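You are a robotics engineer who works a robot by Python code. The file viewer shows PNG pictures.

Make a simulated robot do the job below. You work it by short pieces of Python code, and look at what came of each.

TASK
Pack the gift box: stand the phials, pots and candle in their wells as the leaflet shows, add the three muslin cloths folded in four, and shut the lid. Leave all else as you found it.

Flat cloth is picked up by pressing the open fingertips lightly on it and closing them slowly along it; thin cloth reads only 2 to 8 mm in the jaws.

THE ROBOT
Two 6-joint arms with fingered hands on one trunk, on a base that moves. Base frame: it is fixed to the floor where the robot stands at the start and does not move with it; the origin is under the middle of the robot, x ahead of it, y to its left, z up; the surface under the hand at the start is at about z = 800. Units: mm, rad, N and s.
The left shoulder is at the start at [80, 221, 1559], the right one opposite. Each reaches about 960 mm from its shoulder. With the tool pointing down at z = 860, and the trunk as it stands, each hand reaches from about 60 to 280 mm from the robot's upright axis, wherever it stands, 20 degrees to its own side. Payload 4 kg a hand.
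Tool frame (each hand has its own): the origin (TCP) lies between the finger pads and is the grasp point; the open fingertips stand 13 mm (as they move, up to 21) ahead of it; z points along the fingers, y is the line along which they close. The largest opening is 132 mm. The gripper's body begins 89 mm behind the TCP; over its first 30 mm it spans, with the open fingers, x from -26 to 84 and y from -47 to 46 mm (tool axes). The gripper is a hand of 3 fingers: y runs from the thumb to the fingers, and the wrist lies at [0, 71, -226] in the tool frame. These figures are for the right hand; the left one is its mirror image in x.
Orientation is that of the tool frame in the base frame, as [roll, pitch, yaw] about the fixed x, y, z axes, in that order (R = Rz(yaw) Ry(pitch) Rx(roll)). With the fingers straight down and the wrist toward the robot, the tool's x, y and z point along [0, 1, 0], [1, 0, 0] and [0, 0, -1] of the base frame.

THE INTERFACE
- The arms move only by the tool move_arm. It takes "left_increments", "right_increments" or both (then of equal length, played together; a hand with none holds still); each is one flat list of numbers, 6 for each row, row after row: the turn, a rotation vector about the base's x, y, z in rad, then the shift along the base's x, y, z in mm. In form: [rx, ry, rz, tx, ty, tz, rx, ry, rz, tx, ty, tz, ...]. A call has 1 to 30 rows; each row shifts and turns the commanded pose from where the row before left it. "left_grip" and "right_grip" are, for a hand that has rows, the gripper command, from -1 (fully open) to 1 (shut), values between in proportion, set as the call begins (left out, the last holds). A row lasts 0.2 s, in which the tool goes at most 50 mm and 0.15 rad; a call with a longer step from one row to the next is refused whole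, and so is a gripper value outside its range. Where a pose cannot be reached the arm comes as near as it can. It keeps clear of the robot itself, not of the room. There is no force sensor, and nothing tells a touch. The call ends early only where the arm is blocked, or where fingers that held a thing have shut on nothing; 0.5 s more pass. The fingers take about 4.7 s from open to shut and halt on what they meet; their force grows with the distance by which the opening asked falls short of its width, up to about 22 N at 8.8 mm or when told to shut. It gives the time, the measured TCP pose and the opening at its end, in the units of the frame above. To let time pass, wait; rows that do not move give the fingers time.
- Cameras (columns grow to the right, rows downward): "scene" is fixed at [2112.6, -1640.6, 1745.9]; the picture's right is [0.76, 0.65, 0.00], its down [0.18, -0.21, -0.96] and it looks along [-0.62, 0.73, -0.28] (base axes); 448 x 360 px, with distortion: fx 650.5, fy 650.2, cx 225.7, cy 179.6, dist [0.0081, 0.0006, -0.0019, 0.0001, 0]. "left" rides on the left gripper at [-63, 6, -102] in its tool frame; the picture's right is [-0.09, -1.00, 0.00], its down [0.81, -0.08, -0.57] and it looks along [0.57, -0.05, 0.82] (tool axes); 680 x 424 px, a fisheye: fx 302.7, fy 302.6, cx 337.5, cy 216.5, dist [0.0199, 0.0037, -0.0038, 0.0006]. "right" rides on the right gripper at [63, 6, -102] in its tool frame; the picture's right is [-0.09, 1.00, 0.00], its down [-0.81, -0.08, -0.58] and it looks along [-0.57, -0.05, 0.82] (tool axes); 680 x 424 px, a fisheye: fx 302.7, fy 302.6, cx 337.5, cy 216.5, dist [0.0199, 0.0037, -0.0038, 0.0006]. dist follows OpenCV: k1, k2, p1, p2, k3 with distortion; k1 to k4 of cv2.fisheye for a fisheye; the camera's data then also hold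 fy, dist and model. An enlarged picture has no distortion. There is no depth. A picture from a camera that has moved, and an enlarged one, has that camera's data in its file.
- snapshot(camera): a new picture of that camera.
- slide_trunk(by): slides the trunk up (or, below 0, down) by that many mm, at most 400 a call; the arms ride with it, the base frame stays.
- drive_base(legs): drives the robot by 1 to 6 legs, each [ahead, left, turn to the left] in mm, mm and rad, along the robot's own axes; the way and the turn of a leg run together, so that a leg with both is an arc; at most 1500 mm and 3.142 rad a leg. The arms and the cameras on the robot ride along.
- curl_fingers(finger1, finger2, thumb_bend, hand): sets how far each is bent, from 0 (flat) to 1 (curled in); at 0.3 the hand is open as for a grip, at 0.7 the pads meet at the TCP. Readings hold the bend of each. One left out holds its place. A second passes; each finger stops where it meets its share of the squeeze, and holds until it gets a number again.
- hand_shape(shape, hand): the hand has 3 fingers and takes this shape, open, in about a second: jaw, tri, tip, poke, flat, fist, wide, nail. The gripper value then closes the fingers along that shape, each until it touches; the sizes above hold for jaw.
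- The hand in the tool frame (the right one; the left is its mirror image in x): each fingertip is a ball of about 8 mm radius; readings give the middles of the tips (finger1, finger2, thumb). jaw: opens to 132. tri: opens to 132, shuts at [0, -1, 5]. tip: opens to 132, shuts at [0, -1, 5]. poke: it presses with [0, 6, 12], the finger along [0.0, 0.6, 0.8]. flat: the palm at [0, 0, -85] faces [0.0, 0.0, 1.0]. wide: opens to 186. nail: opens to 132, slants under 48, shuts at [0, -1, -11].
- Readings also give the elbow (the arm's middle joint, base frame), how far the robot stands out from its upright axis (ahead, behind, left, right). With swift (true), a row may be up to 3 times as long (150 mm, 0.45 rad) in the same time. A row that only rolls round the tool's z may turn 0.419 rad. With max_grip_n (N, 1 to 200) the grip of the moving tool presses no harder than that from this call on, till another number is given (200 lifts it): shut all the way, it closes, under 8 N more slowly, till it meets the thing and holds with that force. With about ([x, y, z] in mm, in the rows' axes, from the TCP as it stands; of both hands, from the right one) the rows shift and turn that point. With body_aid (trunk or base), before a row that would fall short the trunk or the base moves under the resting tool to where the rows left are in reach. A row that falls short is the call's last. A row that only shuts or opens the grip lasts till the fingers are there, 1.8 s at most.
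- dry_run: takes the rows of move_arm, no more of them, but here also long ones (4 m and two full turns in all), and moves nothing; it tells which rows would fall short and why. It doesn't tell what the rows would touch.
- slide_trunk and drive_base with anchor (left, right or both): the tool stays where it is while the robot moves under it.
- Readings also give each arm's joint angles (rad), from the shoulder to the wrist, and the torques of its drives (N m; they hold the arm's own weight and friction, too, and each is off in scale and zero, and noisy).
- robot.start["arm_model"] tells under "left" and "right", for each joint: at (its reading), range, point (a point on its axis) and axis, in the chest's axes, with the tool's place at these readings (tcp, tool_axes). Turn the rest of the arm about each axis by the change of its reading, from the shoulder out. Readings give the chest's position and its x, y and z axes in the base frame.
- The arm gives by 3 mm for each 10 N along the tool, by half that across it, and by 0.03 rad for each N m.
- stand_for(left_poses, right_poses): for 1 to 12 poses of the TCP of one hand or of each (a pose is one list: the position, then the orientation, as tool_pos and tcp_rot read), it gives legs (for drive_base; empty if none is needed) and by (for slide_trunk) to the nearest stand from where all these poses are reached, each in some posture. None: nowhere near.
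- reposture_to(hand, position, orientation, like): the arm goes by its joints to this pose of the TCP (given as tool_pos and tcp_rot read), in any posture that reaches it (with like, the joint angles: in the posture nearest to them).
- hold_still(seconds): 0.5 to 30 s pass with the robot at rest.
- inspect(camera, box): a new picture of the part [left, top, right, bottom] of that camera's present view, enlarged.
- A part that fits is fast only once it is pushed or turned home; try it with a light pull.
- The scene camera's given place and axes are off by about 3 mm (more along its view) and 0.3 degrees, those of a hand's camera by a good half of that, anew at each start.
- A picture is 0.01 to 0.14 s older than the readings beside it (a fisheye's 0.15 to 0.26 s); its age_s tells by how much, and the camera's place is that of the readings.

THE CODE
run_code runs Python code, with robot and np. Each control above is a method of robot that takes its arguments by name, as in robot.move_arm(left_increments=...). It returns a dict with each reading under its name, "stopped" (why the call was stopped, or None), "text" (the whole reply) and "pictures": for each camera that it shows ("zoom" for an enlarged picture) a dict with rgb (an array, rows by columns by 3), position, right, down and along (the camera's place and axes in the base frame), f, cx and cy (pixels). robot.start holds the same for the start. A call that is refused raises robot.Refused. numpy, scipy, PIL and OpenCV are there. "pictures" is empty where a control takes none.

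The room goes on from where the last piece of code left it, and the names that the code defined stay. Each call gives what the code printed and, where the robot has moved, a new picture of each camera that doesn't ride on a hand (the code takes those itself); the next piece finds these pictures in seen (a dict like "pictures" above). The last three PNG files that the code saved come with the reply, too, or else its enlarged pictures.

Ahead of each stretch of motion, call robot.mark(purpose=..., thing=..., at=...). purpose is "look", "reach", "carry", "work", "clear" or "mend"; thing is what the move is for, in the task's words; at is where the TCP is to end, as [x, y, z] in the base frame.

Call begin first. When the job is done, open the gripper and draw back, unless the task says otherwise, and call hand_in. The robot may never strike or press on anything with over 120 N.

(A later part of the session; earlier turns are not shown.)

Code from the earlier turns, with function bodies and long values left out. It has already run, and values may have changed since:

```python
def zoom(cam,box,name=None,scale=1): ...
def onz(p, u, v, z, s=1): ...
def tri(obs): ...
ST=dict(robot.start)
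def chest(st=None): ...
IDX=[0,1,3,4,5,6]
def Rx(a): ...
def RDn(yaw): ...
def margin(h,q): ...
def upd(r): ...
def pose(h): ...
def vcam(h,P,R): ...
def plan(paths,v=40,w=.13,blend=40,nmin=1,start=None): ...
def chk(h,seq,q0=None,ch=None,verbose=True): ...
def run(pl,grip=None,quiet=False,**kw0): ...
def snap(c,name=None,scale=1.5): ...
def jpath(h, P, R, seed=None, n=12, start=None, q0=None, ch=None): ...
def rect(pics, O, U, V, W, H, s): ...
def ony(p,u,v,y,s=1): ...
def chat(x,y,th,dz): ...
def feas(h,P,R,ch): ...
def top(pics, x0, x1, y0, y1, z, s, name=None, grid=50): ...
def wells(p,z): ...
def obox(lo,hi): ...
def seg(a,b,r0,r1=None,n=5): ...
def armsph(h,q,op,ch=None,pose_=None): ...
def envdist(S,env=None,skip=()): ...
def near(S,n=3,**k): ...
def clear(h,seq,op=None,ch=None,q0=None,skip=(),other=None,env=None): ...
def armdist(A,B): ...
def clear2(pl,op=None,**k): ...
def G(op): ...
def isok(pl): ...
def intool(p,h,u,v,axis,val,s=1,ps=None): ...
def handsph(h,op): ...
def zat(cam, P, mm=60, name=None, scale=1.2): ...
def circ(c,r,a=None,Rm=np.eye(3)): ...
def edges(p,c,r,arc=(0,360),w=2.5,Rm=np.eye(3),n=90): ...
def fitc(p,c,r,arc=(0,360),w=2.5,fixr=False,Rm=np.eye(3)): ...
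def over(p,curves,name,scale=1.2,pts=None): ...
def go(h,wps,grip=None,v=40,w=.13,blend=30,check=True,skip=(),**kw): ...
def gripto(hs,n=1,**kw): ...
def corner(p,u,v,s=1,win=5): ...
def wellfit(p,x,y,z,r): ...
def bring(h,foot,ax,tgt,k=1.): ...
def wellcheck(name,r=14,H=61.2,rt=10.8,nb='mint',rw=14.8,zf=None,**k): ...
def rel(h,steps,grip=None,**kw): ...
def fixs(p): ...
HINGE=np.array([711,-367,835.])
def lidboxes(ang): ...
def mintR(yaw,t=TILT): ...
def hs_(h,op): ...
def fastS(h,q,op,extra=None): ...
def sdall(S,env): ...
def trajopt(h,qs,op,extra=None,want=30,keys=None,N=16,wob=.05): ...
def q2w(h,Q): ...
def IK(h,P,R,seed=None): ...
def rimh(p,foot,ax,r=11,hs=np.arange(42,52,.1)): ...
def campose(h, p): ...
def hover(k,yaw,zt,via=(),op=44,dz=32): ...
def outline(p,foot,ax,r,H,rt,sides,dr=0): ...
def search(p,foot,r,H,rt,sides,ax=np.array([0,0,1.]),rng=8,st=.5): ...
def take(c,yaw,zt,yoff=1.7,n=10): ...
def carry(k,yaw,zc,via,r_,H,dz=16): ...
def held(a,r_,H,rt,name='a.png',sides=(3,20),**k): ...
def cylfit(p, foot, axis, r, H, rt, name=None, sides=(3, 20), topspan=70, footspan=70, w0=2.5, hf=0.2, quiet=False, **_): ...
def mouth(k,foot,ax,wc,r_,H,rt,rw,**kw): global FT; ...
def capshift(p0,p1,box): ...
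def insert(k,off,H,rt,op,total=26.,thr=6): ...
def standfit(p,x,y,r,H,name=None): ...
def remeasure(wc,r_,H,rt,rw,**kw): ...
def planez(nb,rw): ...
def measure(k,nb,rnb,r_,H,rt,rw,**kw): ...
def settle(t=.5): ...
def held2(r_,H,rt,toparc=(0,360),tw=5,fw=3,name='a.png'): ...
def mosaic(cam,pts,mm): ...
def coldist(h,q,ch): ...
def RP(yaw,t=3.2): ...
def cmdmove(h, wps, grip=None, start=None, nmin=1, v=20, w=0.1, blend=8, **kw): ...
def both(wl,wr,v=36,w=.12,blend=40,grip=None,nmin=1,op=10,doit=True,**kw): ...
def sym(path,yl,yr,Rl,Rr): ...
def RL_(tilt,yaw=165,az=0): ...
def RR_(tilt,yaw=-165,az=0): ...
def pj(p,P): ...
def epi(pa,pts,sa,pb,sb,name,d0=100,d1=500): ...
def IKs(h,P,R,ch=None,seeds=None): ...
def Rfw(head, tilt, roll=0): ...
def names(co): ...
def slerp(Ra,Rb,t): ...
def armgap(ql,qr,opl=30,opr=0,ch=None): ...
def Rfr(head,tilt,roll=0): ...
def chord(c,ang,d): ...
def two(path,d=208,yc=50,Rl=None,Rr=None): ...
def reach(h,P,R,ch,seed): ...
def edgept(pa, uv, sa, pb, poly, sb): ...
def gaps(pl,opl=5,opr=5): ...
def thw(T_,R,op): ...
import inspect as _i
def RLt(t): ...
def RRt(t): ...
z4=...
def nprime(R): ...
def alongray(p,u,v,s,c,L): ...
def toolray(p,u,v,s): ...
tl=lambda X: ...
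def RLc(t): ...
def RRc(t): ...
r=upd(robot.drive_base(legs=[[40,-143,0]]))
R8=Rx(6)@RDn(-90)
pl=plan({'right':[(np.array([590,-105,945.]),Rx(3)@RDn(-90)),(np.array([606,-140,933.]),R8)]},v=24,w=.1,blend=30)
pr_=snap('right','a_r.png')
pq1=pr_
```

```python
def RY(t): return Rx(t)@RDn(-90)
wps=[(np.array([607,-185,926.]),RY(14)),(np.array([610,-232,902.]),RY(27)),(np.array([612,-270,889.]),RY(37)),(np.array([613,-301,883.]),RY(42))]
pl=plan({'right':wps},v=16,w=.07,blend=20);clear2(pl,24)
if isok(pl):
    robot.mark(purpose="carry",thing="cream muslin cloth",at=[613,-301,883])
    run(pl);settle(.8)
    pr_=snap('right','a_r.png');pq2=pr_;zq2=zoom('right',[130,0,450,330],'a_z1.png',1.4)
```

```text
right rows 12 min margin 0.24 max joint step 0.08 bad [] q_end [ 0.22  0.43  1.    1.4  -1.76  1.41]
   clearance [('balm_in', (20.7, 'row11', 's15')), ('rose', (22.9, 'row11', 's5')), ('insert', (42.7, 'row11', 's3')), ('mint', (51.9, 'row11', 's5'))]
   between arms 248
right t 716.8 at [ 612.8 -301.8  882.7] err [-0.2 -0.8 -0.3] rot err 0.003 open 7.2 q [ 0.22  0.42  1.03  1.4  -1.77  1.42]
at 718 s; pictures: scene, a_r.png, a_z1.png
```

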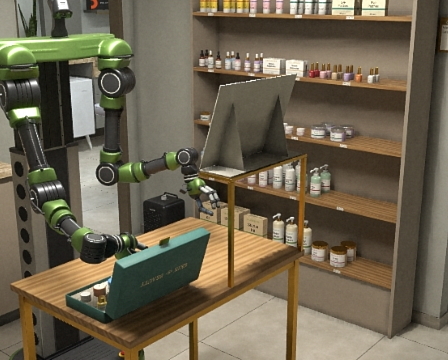

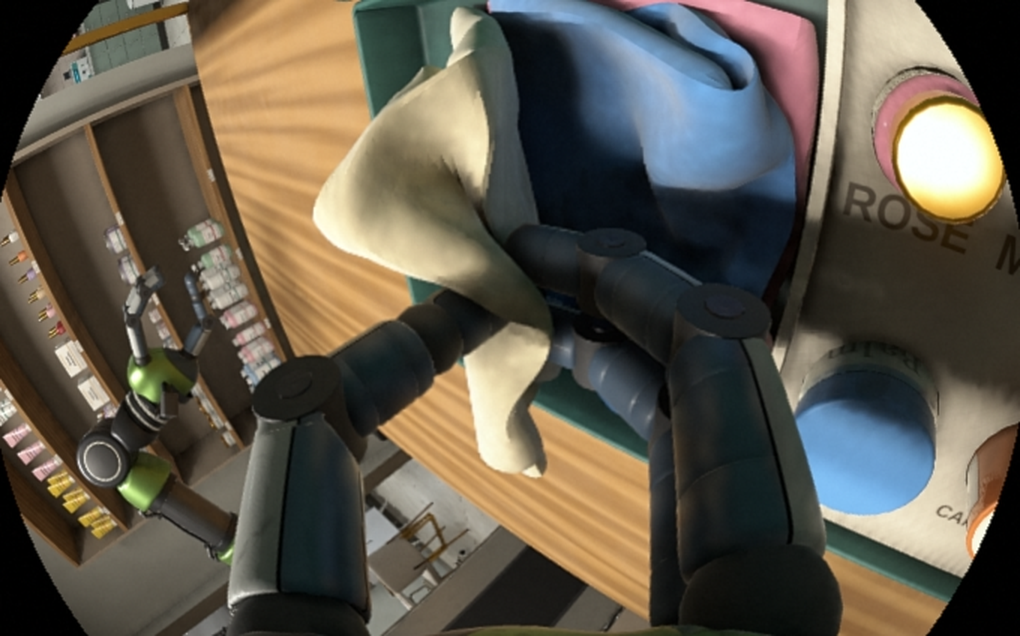

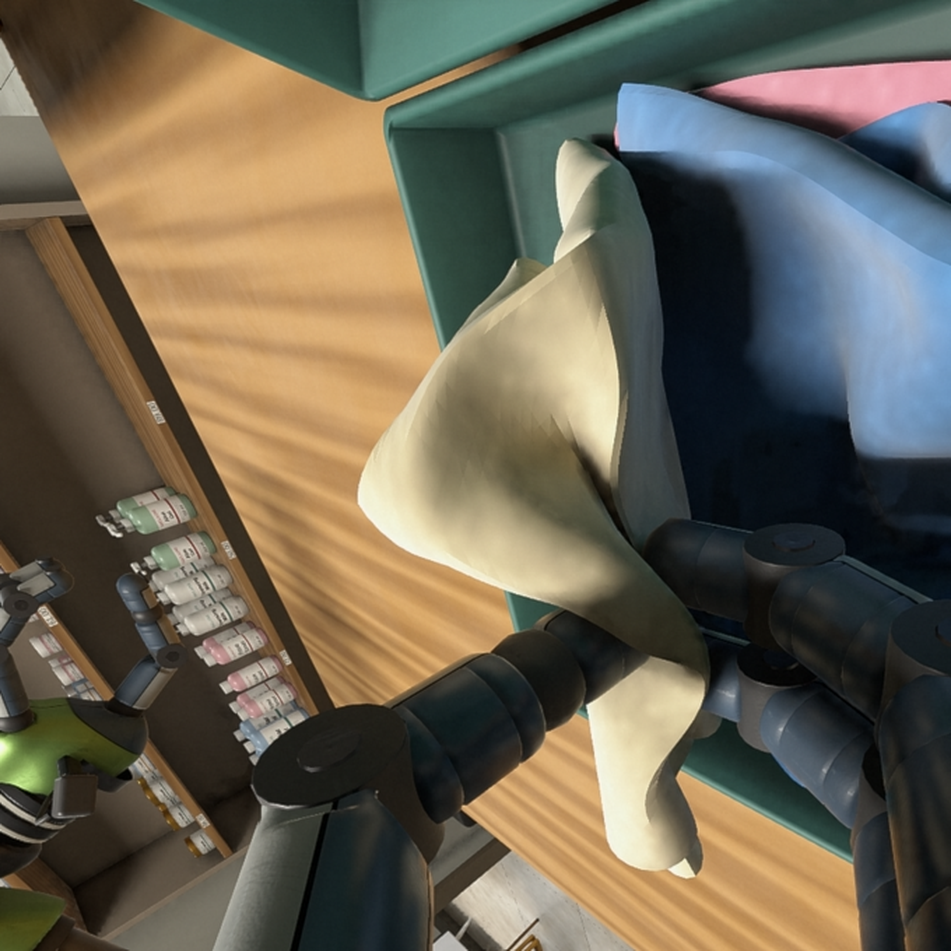

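```python
for uv,zs in(((572,140),(808,815,825)),((520,258),(815,830,845,860)),((690,510),(820,835))): print(uv,[onz(zq2,*uv,z,1.4).round().tolist() for z in zs])
for uv,zs in(((360,490),(890,905,920)),((680,875),(870,890,905))): print(uv,[onz(zq2,*uv,z,1.4).round().tolist() for z in zs])
print(zq2['position'])
Pl,Rl=pose('left');vc=vcam('left',Pl,Rl);print(pj(vc,(610,-260,850)))
```

```text
(572, 140) [[695.0, -218.0, 808.0], [695.0, -225.0, 815.0], [693.0, -236.0, 825.0]]
(520, 258) [[671.0, -196.0, 815.0], [671.0, -215.0, 830.0], [672.0, -234.0, 845.0], [673.0, -253.0, 860.0]]
(690, 510) [[606.0, -261.0, 820.0], [614.0, -273.0, 835.0]]
(360, 490) [[626.0, -207.0, 890.0], [638.0, -246.0, 905.0], [649.0, -284.0, 920.0]]
(680, 875) [[511.0, -290.0, 870.0], [550.0, -310.0, 890.0], [579.0, -324.0, 905.0]]
[ 676.8 -373.5  955.2]
[ 390.53 -259.99]
at 718 s; pictures: none, as the robot has not moved
```

```python
wps=[(np.array([613,-322,888.]),RY(33)),(np.array([613,-346,900.]),RY(22)),(np.array([603,-345,935.]),RY(14)),(np.array([585,-315,960.]),RY(10))]
pl=plan({'right':wps},v=16,w=.09,blend=15);clear2(pl,26)
if isok(pl):
    robot.mark(purpose="clear",thing="cream muslin cloth",at=[585,-315,960])
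    gripto({'right':G(26)},4)
    pr0=snap('right','a_r0.png')
    pl=plan({'right':wps},v=16,w=.09,blend=15);run(pl);settle(.8)
    pq3=snap('right','a_r.png');zq3=zoom('right',[230,0,500,200],'a_z1.png',1.4)
```

```text
right rows 10 min margin 0.13 max joint step 0.09 bad [] q_end [ 0.07  0.33  1.65  0.93 -1.88  1.85]
   clearance [('balm_in', (22.1, 'row0', 's15')), ('rose', (23.7, 'row0', 's5')), ('insert', (43.6, 'row0', 's2')), ('mint', (43.8, 'row1', 's5'))]
   between arms 310
right t 719.4 opening 25.8 tips [[11.1, 21.4, 5.7], [-11.8, 20.6, 4.9], [-0.5, -22.3, 3.4]] at [612.8, -301.7, 882.7] None
right t 721.9 at [ 585.2 -314.9  960.1] err [0.2 0.1 0.1] rot err 0.007 open 25.8 q [ 0.07  0.32  1.67  0.93 -1.88  1.85]
at 723 s; pictures: scene, a_r0.png, a_r.png, a_z1.png
```

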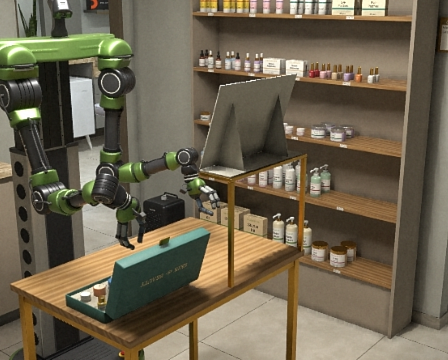

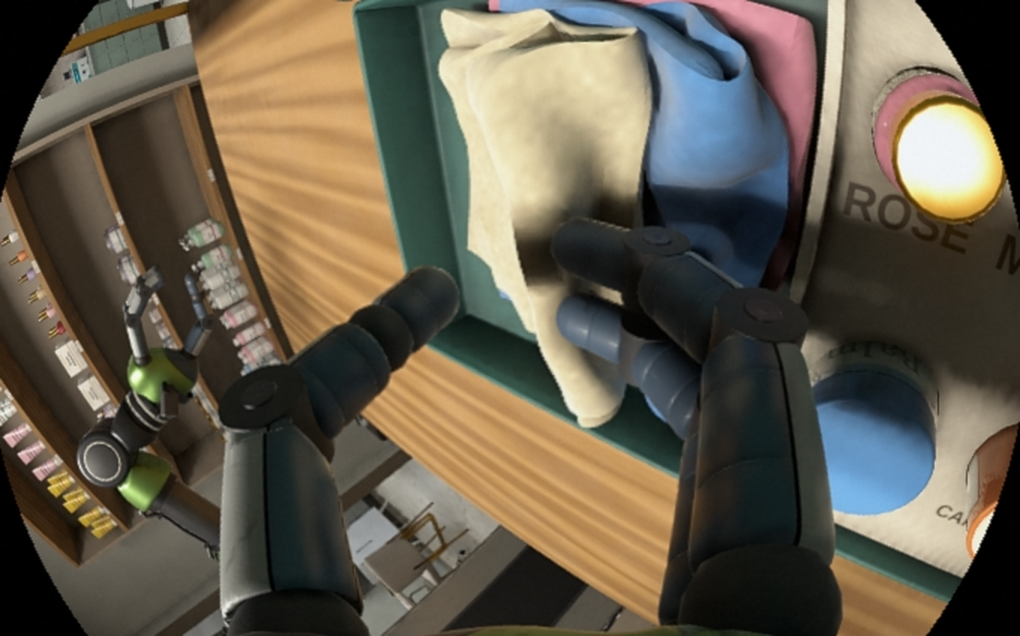

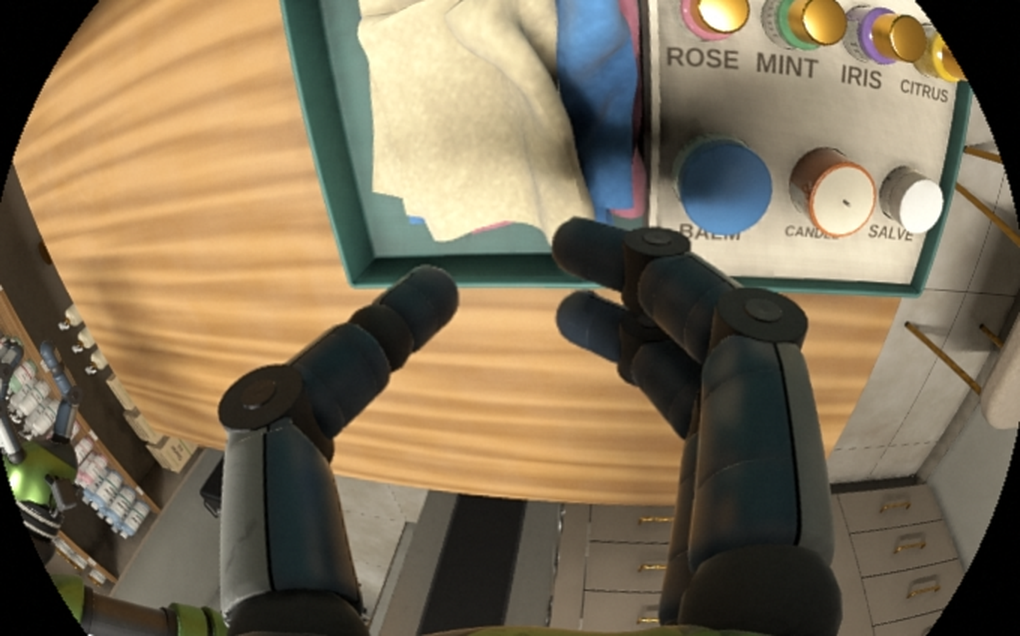

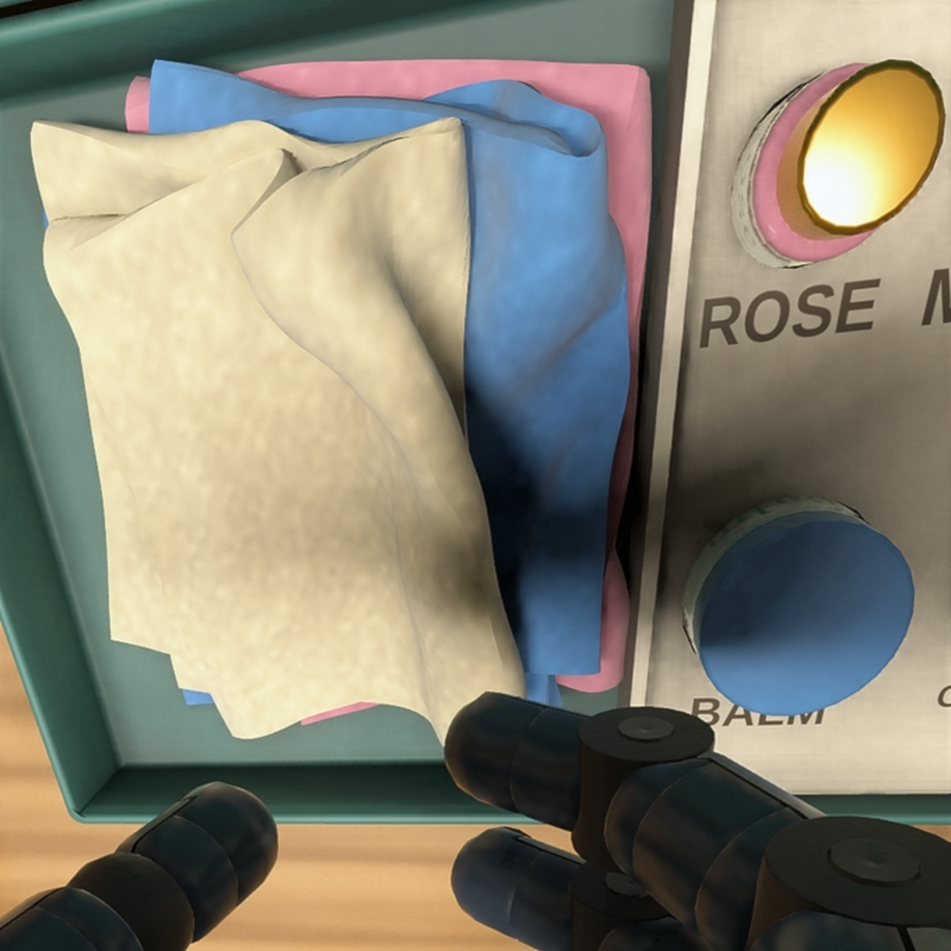

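```python
for nm,a,b in(('fold far corner',(636,28),(458,118)),('bottom far end',(443,10),(33,122)),('top far end',(440,62),(46,226)),('top edge kink',(550,23),(283,150)),('near end a',(469,247),(111,640))):
    print(nm,tri([(pr0,*a,1.5),(zq3,*b,1.4)]))
epi(zq3,[(233,236),(300,345),(400,450),(465,300),(470,470),(520,690),(235,738),(255,121),(445,745)],1.4,pr0,1.5,'a_e.png',150,270)
top([pq3],480,740,-400,-160,835,3.5,'a_t.png',grid=20)
```

```text
fold far corner (array([ 679.15, -320.91,  850.53]), [0.2, 0.2])
bottom far end (array([ 694.26, -220.61,  821.49]), [0.1, 0.1])
top far end (array([ 673.55, -221.21,  827.86]), [1.5, 1.5])
top edge kink (array([ 681.81, -281.47,  831.24]), [0.6, 0.6])
near end a (array([ 568.39, -194.77,  803.26]), [0.4, 0.4])
at 723 s; pictures: a_e.png, a_t.png
```

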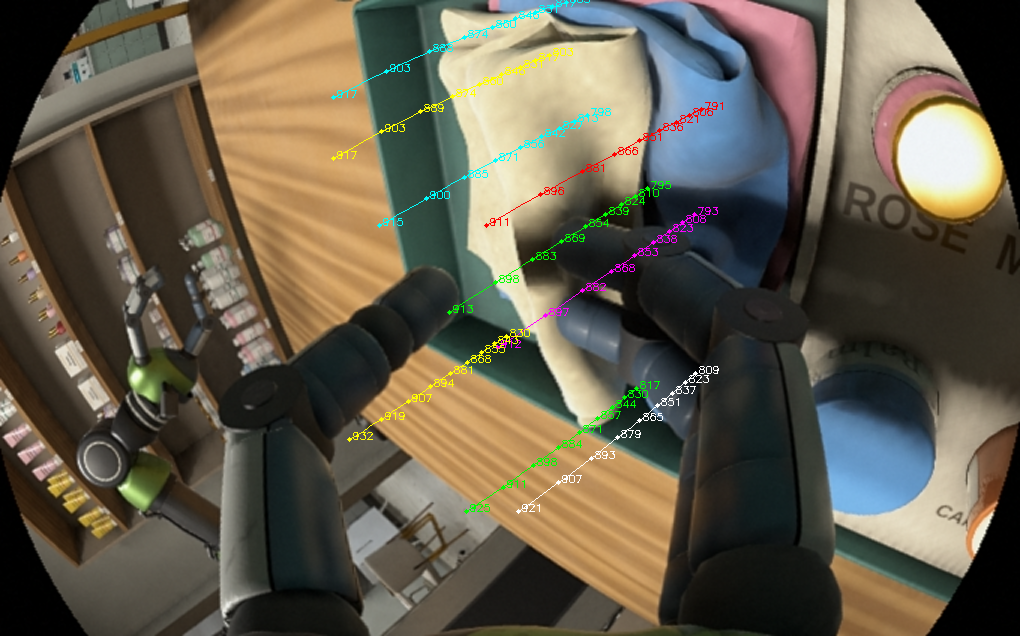

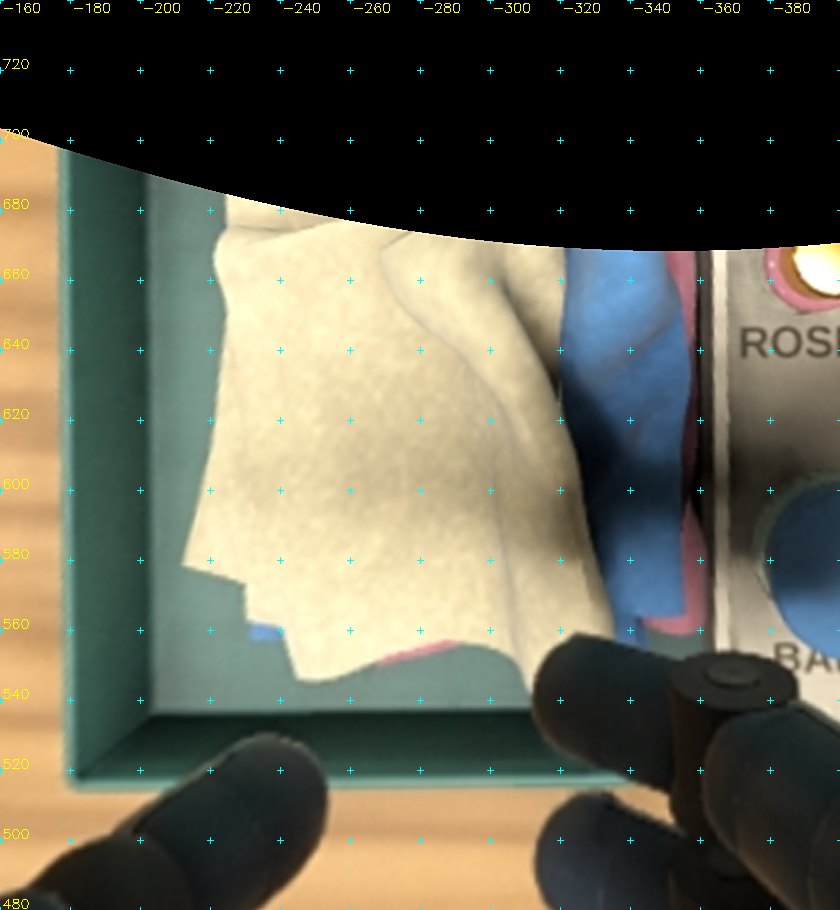

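```python
wps=[(np.array([630,-262,915.]),RY(6)),(np.array([650,-254,872.]),RY(4)),(np.array([652,-280,868.]),RY(4)),(np.array([654,-313,872.]),RY(4)),(np.array([650,-314,900.]),RY(4)),(np.array([628,-300,950.]),RY(6))]
pl=plan({'right':wps},v=14,w=.09,blend=8);clear2(pl,10)
if isok(pl):
    robot.mark(purpose="work",thing="cream muslin cloth, lay the fold flat",at=[654,-313,872])
    run(pl,grip={'right':1});settle(.8)
    pq4=snap('right','a_r.png');zq4=zoom('right',[200,0,500,260],'a_z1.png',1.4)
```

```text
right rows 21 min margin 0.15 max joint step 0.06 bad [] q_end [ 0.01  0.44  1.47  0.83 -1.81  1.82]
   clearance [('lid front', (26.3, 'row15', 's44')), ('rose', (34.4, 'row13', 's3')), ('tab', (36.1, 'row15', 's44')), ('box b', (41.7, 'row11', 's0'))]
   between arms 306
right t 727.4 at [ 627.4 -300.   949.7] err [-0.6  0.  -0.3] rot err 0.003 open 0.0 q [ 0.01  0.42  1.5   0.83 -1.82  1.83]
at 728 s; pictures: scene, a_r.png, a_z1.png
```

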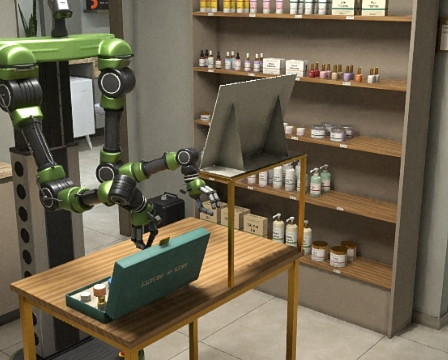

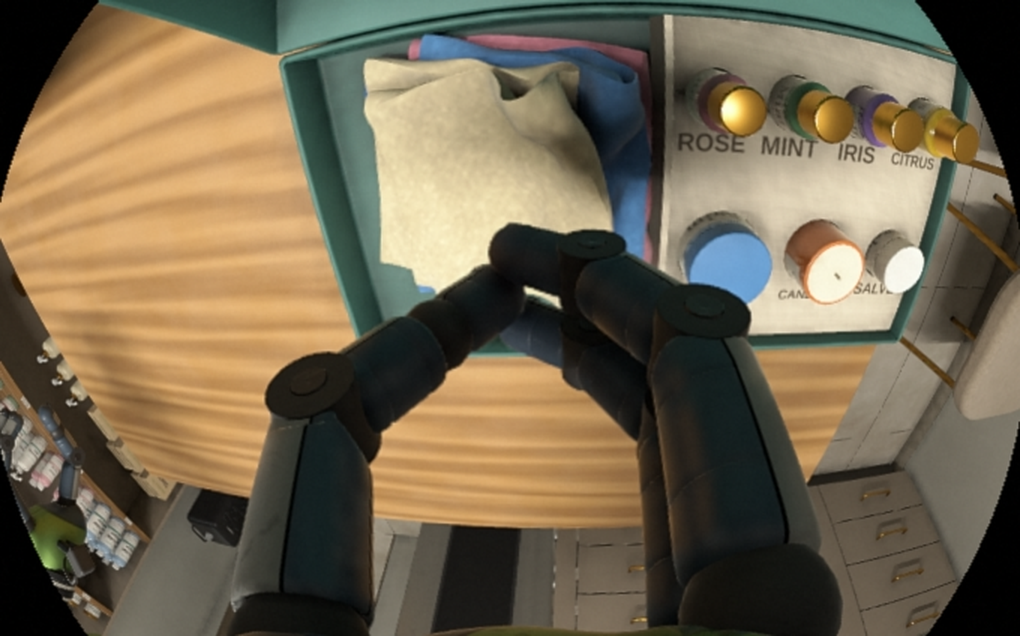

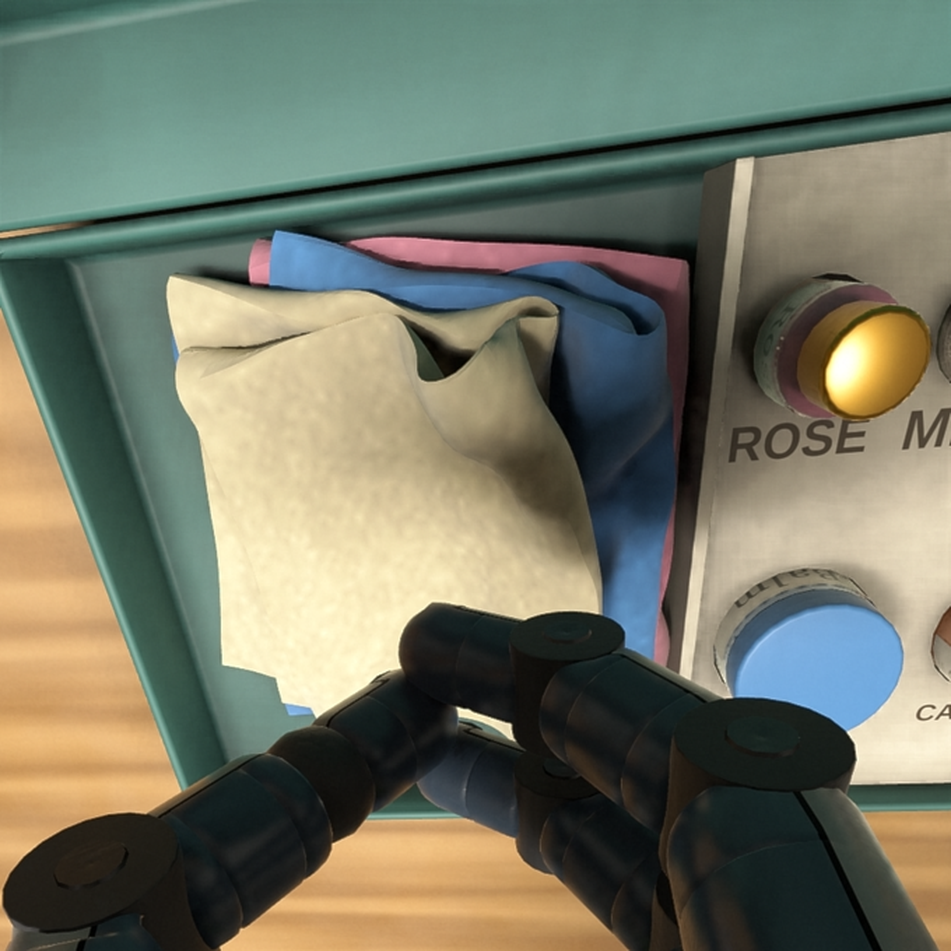

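```python
wps=[(np.array([600,-305,948.]),Rfr(8,32,28)),(np.array([562,-315,935.]),Rfr(0,48,90))]
pl=plan({'right':wps},v=25,w=.13,blend=20);clear2(pl,44)
if isok(pl):
    robot.mark(purpose="reach",thing="lid of the gift box",at=[785,-367,1030])
    run(pl,grip={'right':G(44)});settle(.5)
    pq5=snap('right','a_r.png');zq5=zat('right',(615,-285,835),105,'a_z1.png',1.4)
```

```text
right rows 16 min margin 0.09 max joint step 0.13 bad [] q_end [-0.22 -0.04  2.03 -0.03 -1.85  0.21]
   clearance [('box f', (69.1, 'row15', 's20')), ('lid front', (71.3, 'row0', 's44')), ('balm_in', (79.2, 'row15', 's20')), ('tab', (79.3, 'row0', 's44'))]
   between arms 254
right t 731.9 at [ 561.5 -315.   935.2] err [-0.5  0.   0.2] rot err 0.005 open 43.9 q [-0.22 -0.05  2.04 -0.04 -1.86  0.21]
at 732 s; pictures: scene, a_r.png, a_z1.png
```

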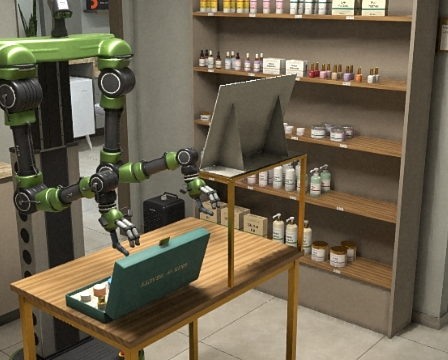

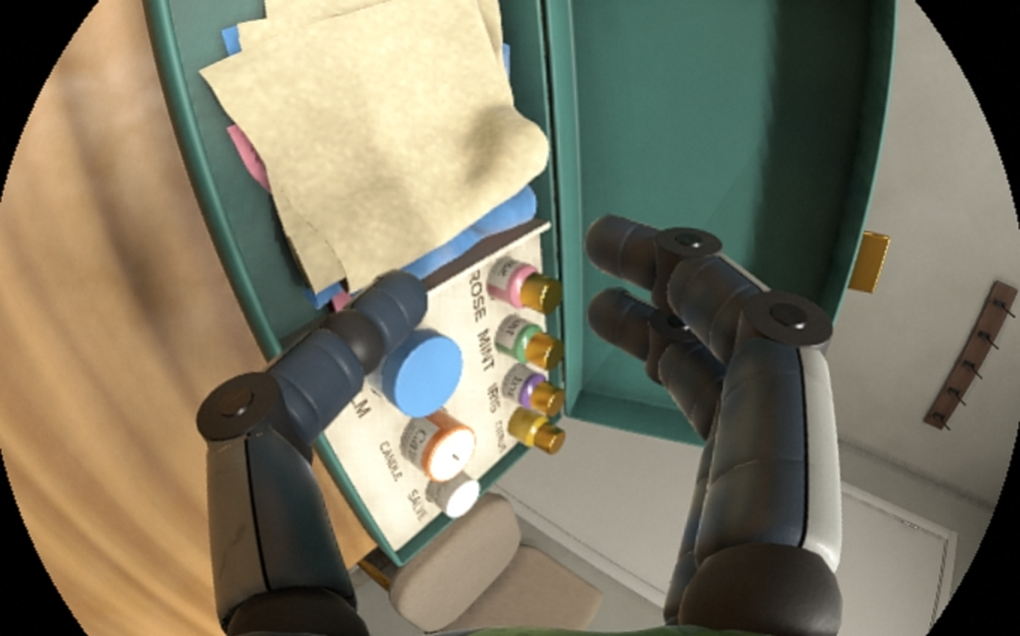

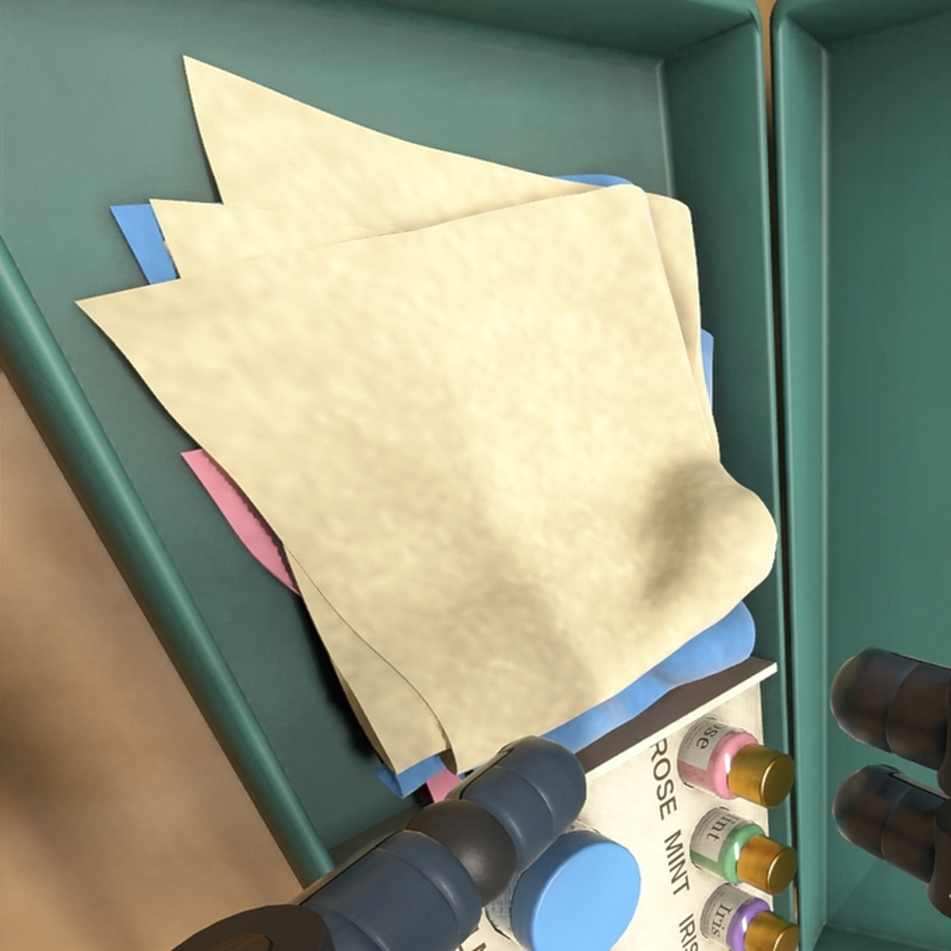

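```python
a_=tri([(zq5,185,56,1.4),(zq3,111,640,1.4),(zq4,223,665,1.4)]);print('a',a_)
b_=tri([(zq5,150,200,1.4),(zq3,180,690,1.4)]);print('b',b_)
c_=tri([(zq5,76,301,1.4),(zq3,235,738,1.4)]);print('c',c_)
print('blue',tri([(zq5,110,206,1.4),(zq3,188,704,1.4)]))
print('top far',tri([(zq5,640,186,1.4),(zq4,177,365,1.4)]),'bot far',tri([(zq5,689,206,1.4),(zq4,170,275,1.4)]))
print(np.linalg.norm(a_[0]-c_[0]),np.linalg.norm(a_[0]-b_[0]),np.linalg.norm(b_[0]-c_[0]))
zc=zoom('right',[110,0,230,90],'a_z1.png',1.4)
zd=zoom('right',[160,110,280,230],'a_z2.png',1.2)
epi(zq5,[(290,550),(200,445),(140,375),(445,745),(398,772),(420,690),(770,540),(720,465)],1.4,zq3,1.4,'a_e.png',150,260)
```

```text
a (array([ 569.69, -198.15,  807.96]), [0.8, 0.5, 0.4])
b (array([ 552.41, -220.03,  810.8 ]), [0.4, 0.4])
c (array([ 533.23, -234.85,  807.83]), [0.0, 0.0])
blue (array([ 546.11, -220.51,  807.88]), [0.5, 0.5])
top far (array([ 673.46, -216.14,  820.68]), [0.2, 0.2]) bot far (array([ 694.86, -219.78,  818.66]), [0.1, 0.1])
51.73238618129674 28.02602888682765 24.418752747296594
at 732 s; pictures: a_z1.png, a_z2.png, a_e.png
```

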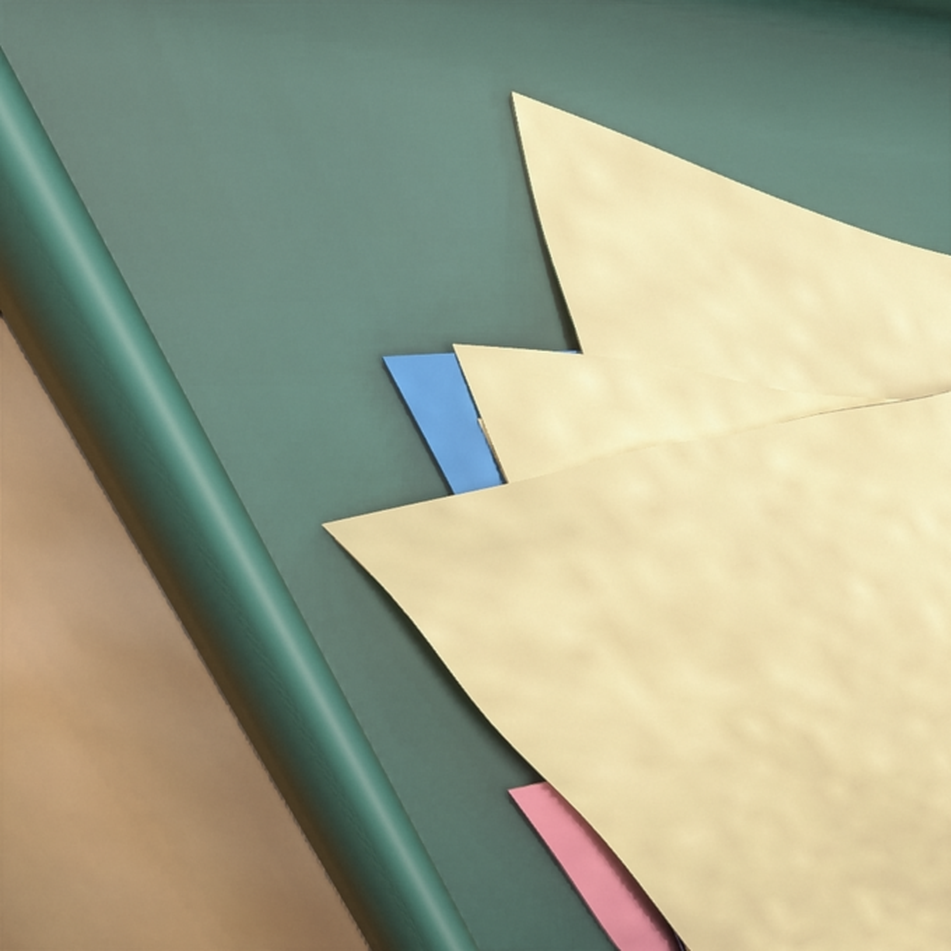

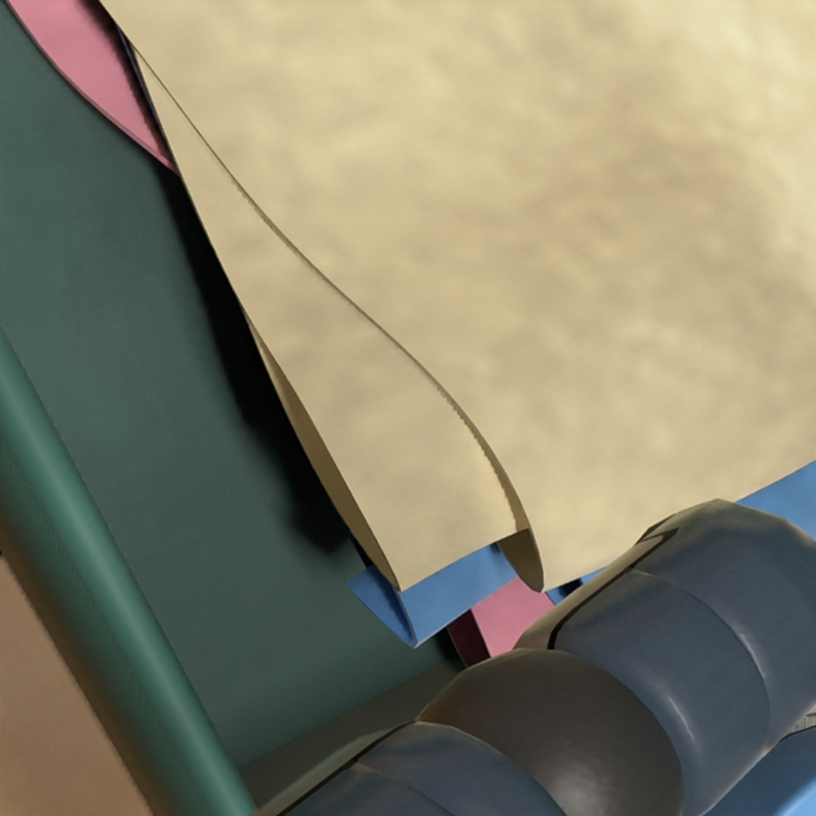

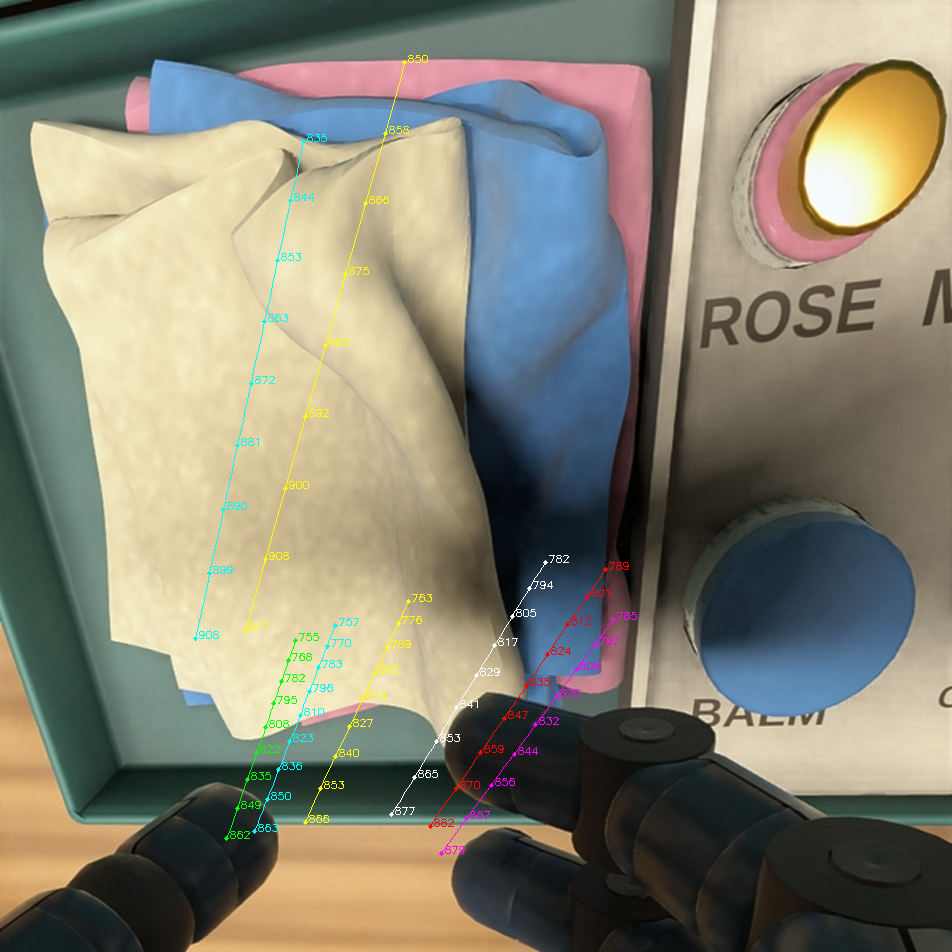

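```python
zt1=zoom('right',[540,130,630,220],'a_z1.png',1.)
robot.mark(purpose="reach",thing="lid of the gift box",at=[785,-367,1030])
r=upd(robot.slide_trunk(by=160));print(r['stopped'],chest()[0],pose('right')[0],pose('left')[0],'out of reach' in r['text'])
settle(.5)
pt2=snap('right','a_r.png');zt2=zat('right',(783,-367,1025),45,'a_z2.png',1.)
```

```text
None [  22.6 -170.8 1569.9] [ 561.4 -314.7 1094.3] [ 510.5  158.2 1096.5] False
at 735 s; pictures: scene, a_z1.png, a_r.png, a_z2.png
```

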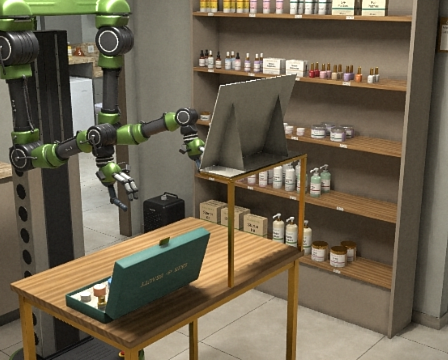

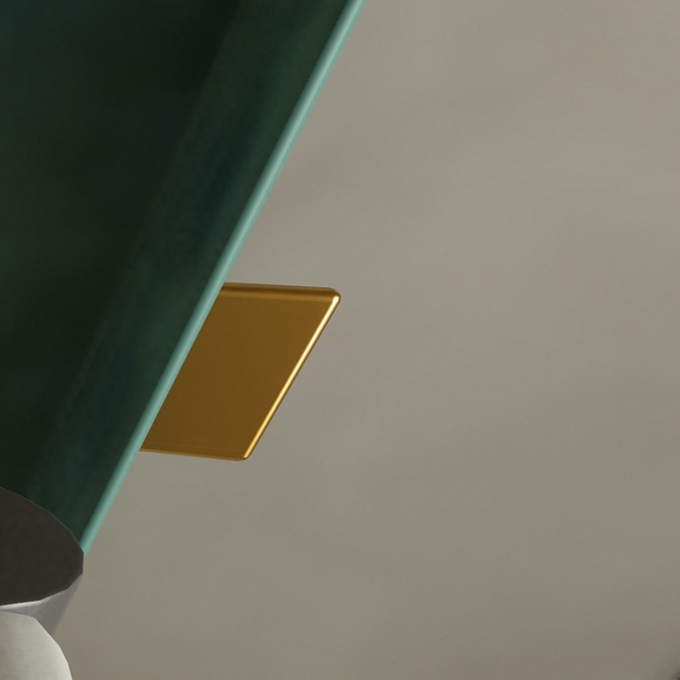

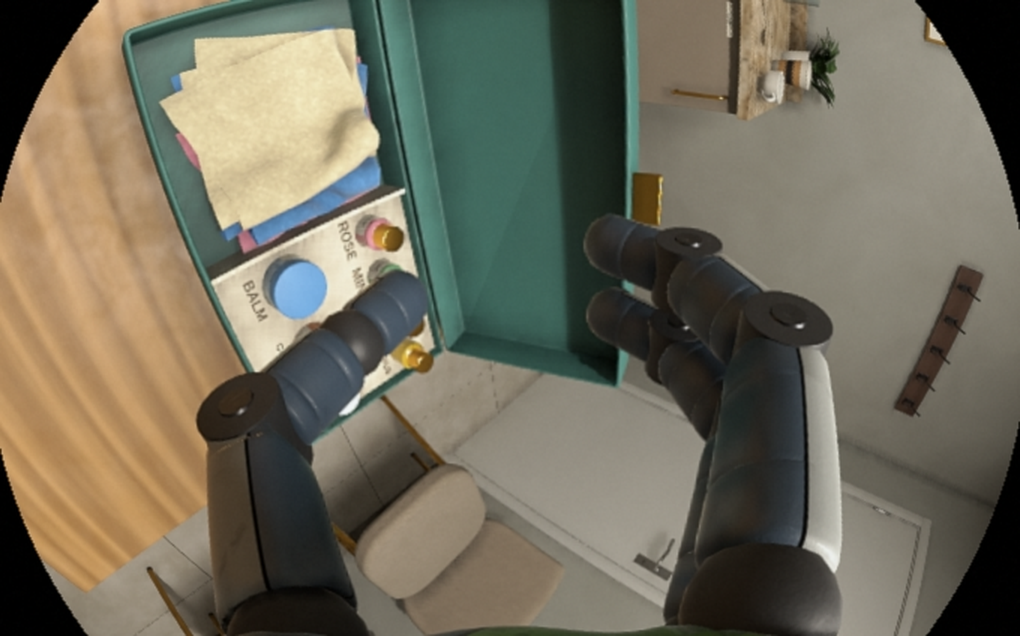

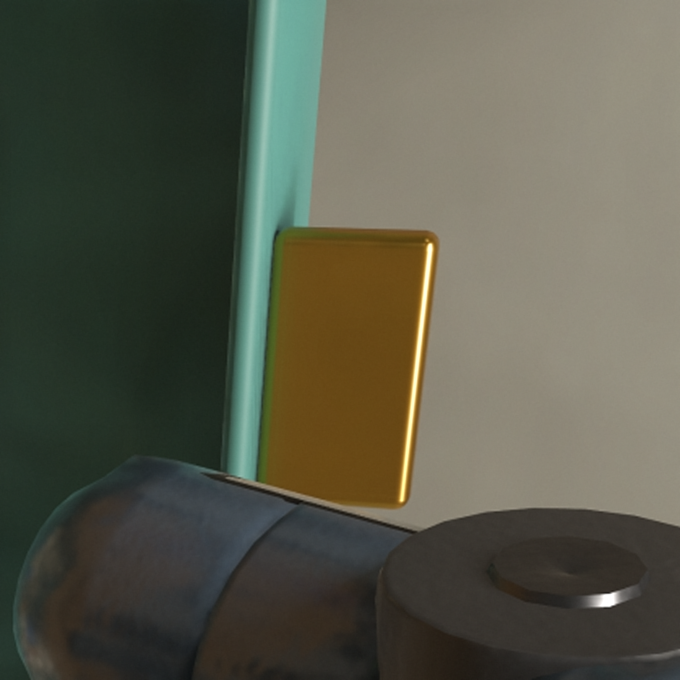

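```python
t1=tri([(zt1,336,296,1),(zt2,432,240,1)]);t2=tri([(zt1,245,456,1),(zt2,403,503,1)]);print(t1,t2)
print('tab base',ony(zt2,276,238,t1[0][1]) if True else None)
print('rim at tab', [ony(zt2,u,v,t1[0][1]) for u,v in((240,240),(254,240),(308,228))])
hr=tri([(pq5,565,413,1.5),(pt2,442,350,1.5)]);print('hinge right end',hr)
print('lid corner right',tri([(pq5,703,443,1.5),(pt2,617,386,1.5)]))
print('box front-left rim',tri([(pt2,123,42,1.5),(pq3,351,287,1.5)]))
def toun(P,ang=107.6):
    a=np.radians(ang);u=np.array([-np.cos(a),0,np.sin(a)]);n=np.array([np.sin(a),0,np.cos(a)]);d=np.array(P)-HINGE;return round(d@u,1),round(d@n,1)
print(toun(t1[0]),toun(t2[0]),toun(ony(zt2,276,238,t1[0][1])),HINGE)
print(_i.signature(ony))
```

```text
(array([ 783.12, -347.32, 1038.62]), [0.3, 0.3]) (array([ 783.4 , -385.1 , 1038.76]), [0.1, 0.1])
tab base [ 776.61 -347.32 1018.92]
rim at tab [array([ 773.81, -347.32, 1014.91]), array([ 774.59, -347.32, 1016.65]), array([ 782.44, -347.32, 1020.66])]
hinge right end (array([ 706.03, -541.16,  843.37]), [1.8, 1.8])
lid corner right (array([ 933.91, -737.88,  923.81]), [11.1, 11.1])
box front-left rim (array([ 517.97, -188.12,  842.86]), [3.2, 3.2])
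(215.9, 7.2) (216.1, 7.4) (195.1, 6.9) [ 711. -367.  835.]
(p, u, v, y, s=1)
at 735 s; pictures: none, as the robot has not moved
```

```python
HG=np.array([711,-366,835.])
def lidp(th,u,n):
    a=np.radians(th);return HG+u*np.array([-np.cos(a),0,np.sin(a)])+n*np.array([np.sin(a),0,np.cos(a)])
def byF(th,u,n,t,o):
    R=Rfr(0,t,90);return lidp(th,u,n)-R@np.array([0,o/2+8.3,5.]),R
def byT(th,u,n,t,o):
    R=Rfr(0,t,90);return lidp(th,u,n)-R@np.array([0,-(o/2+8.7),4.]),R
wps=[byF(107.6,252,-50,38,44),byF(107.6,240,22,32,44),byF(107.6,226,26,31,44),byF(107.6,208,25.5,31,44)]
print([w[0].round(1).tolist() for w in wps])
pl=plan({'right':wps},v=24,w=.1,blend=10);clear2(pl,44)
if isok(pl):
    robot.mark(purpose="reach",thing="lid of the gift box, tab",at=wps[-1][0].round().tolist())
    k=len(pl['right'])-2
    run(pl);settle(.5)
    pt3=snap('right','a_r.png');zs=zat('scene',(780,-366,1030),70,'a_s.png',1.5)
```

```text
[[712.6, -366.0, 1075.6], [776.2, -366.0, 1045.3], [775.6, -366.0, 1031.2], [769.7, -366.0, 1014.2]]
right rows 12 min margin 0.11 max joint step 0.23 bad [] q_end [-0.04  0.73  0.73  0.01 -1.62  0.04]
   clearance [('tab', (-4.6, 'row11', 's1')), ('lid front', (4.8, 'row11', 's0')), ('lid top', (8.0, 'row11', 's0')), ('lid l', (134.1, 'row11', 's44'))]
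   between arms 254
right t 738.2 at [ 769.6 -366.2 1013.9] err [-0.05 -0.2  -0.33] rot err 0.007 open 43.9 q [-0.04  0.7   0.8   0.01 -1.65  0.04]
at 739 s; pictures: scene, a_r.png, a_s.png
```

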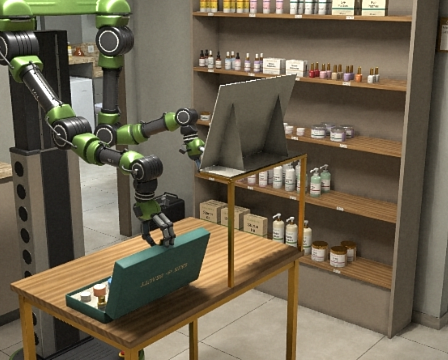

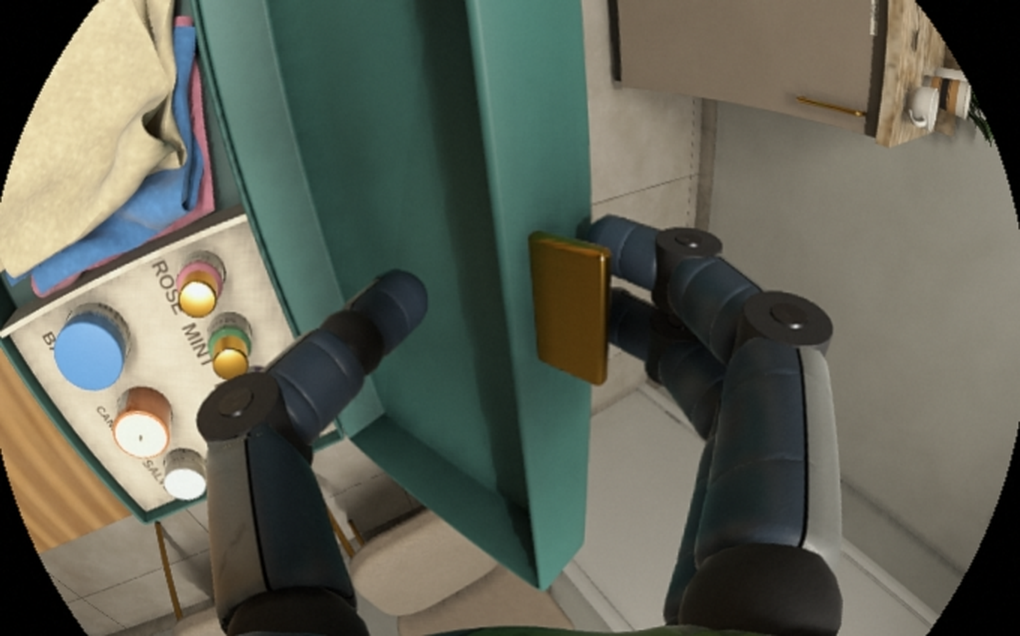

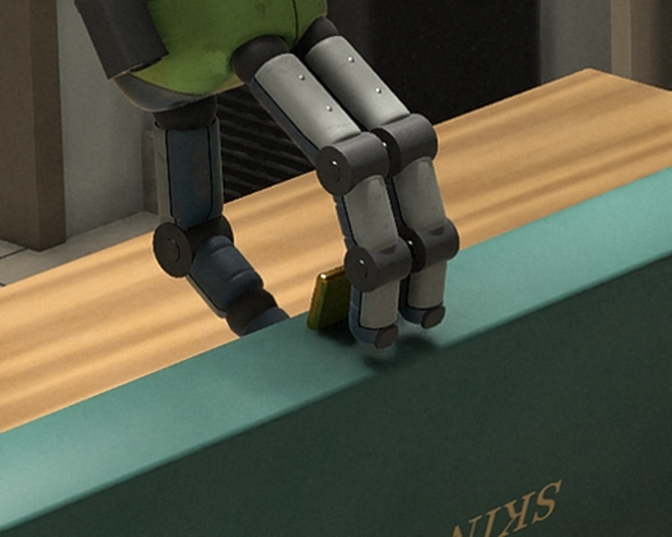

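```python
ths=[107.6,105.5,102,97.5,92.5,87.5,82.5,78,74,70.5,67.5,65]
os_=[39,33.5,28,24,24,24,24,24,24,24,24,24]
ts=np.linspace(31,34,len(ths));ns=[22.5]+[21]*11
pl={'right':[byF(th,208.5,n,t,o) for th,n,t,o in zip(ths,ns,ts,os_)]}
qs,bad=chk('right',pl['right'],None,None)
if isok(pl):
    robot.mark(purpose="work",thing="lid of the gift box",at=pl['right'][-1][0].round().tolist())
    r=run(pl,grip={'right':G(24)},max_grip_n=8);settle(.8)
    pt4=snap('right','a_r.png');zs=zat('scene',(640,-366,960),170,'a_s.png',1.5);print(ST['right_fingertips'],ST['right_joint torques'])
```

```text
right rows 12 min margin 0.09 max joint step 0.12 bad [] q_end [-0.05  0.2   1.6   0.01 -1.91  0.06]
right t 741.6 at [ 622.4 -366.2 1026.4] err [ 0.11 -0.2   0.77] rot err 0.007 open 23.0 q [-0.05  0.2   1.61  0.   -1.92  0.06]
[[11.4, 20.2, 5.1], [-12.5, 20.7, 4.7], [1.1, -20.8, 4.6]] [2.09, 15.32, -2.78, 10.41, 0.32, 0.31, 0.34]
at 743 s; pictures: scene, a_r.png, a_s.png
```

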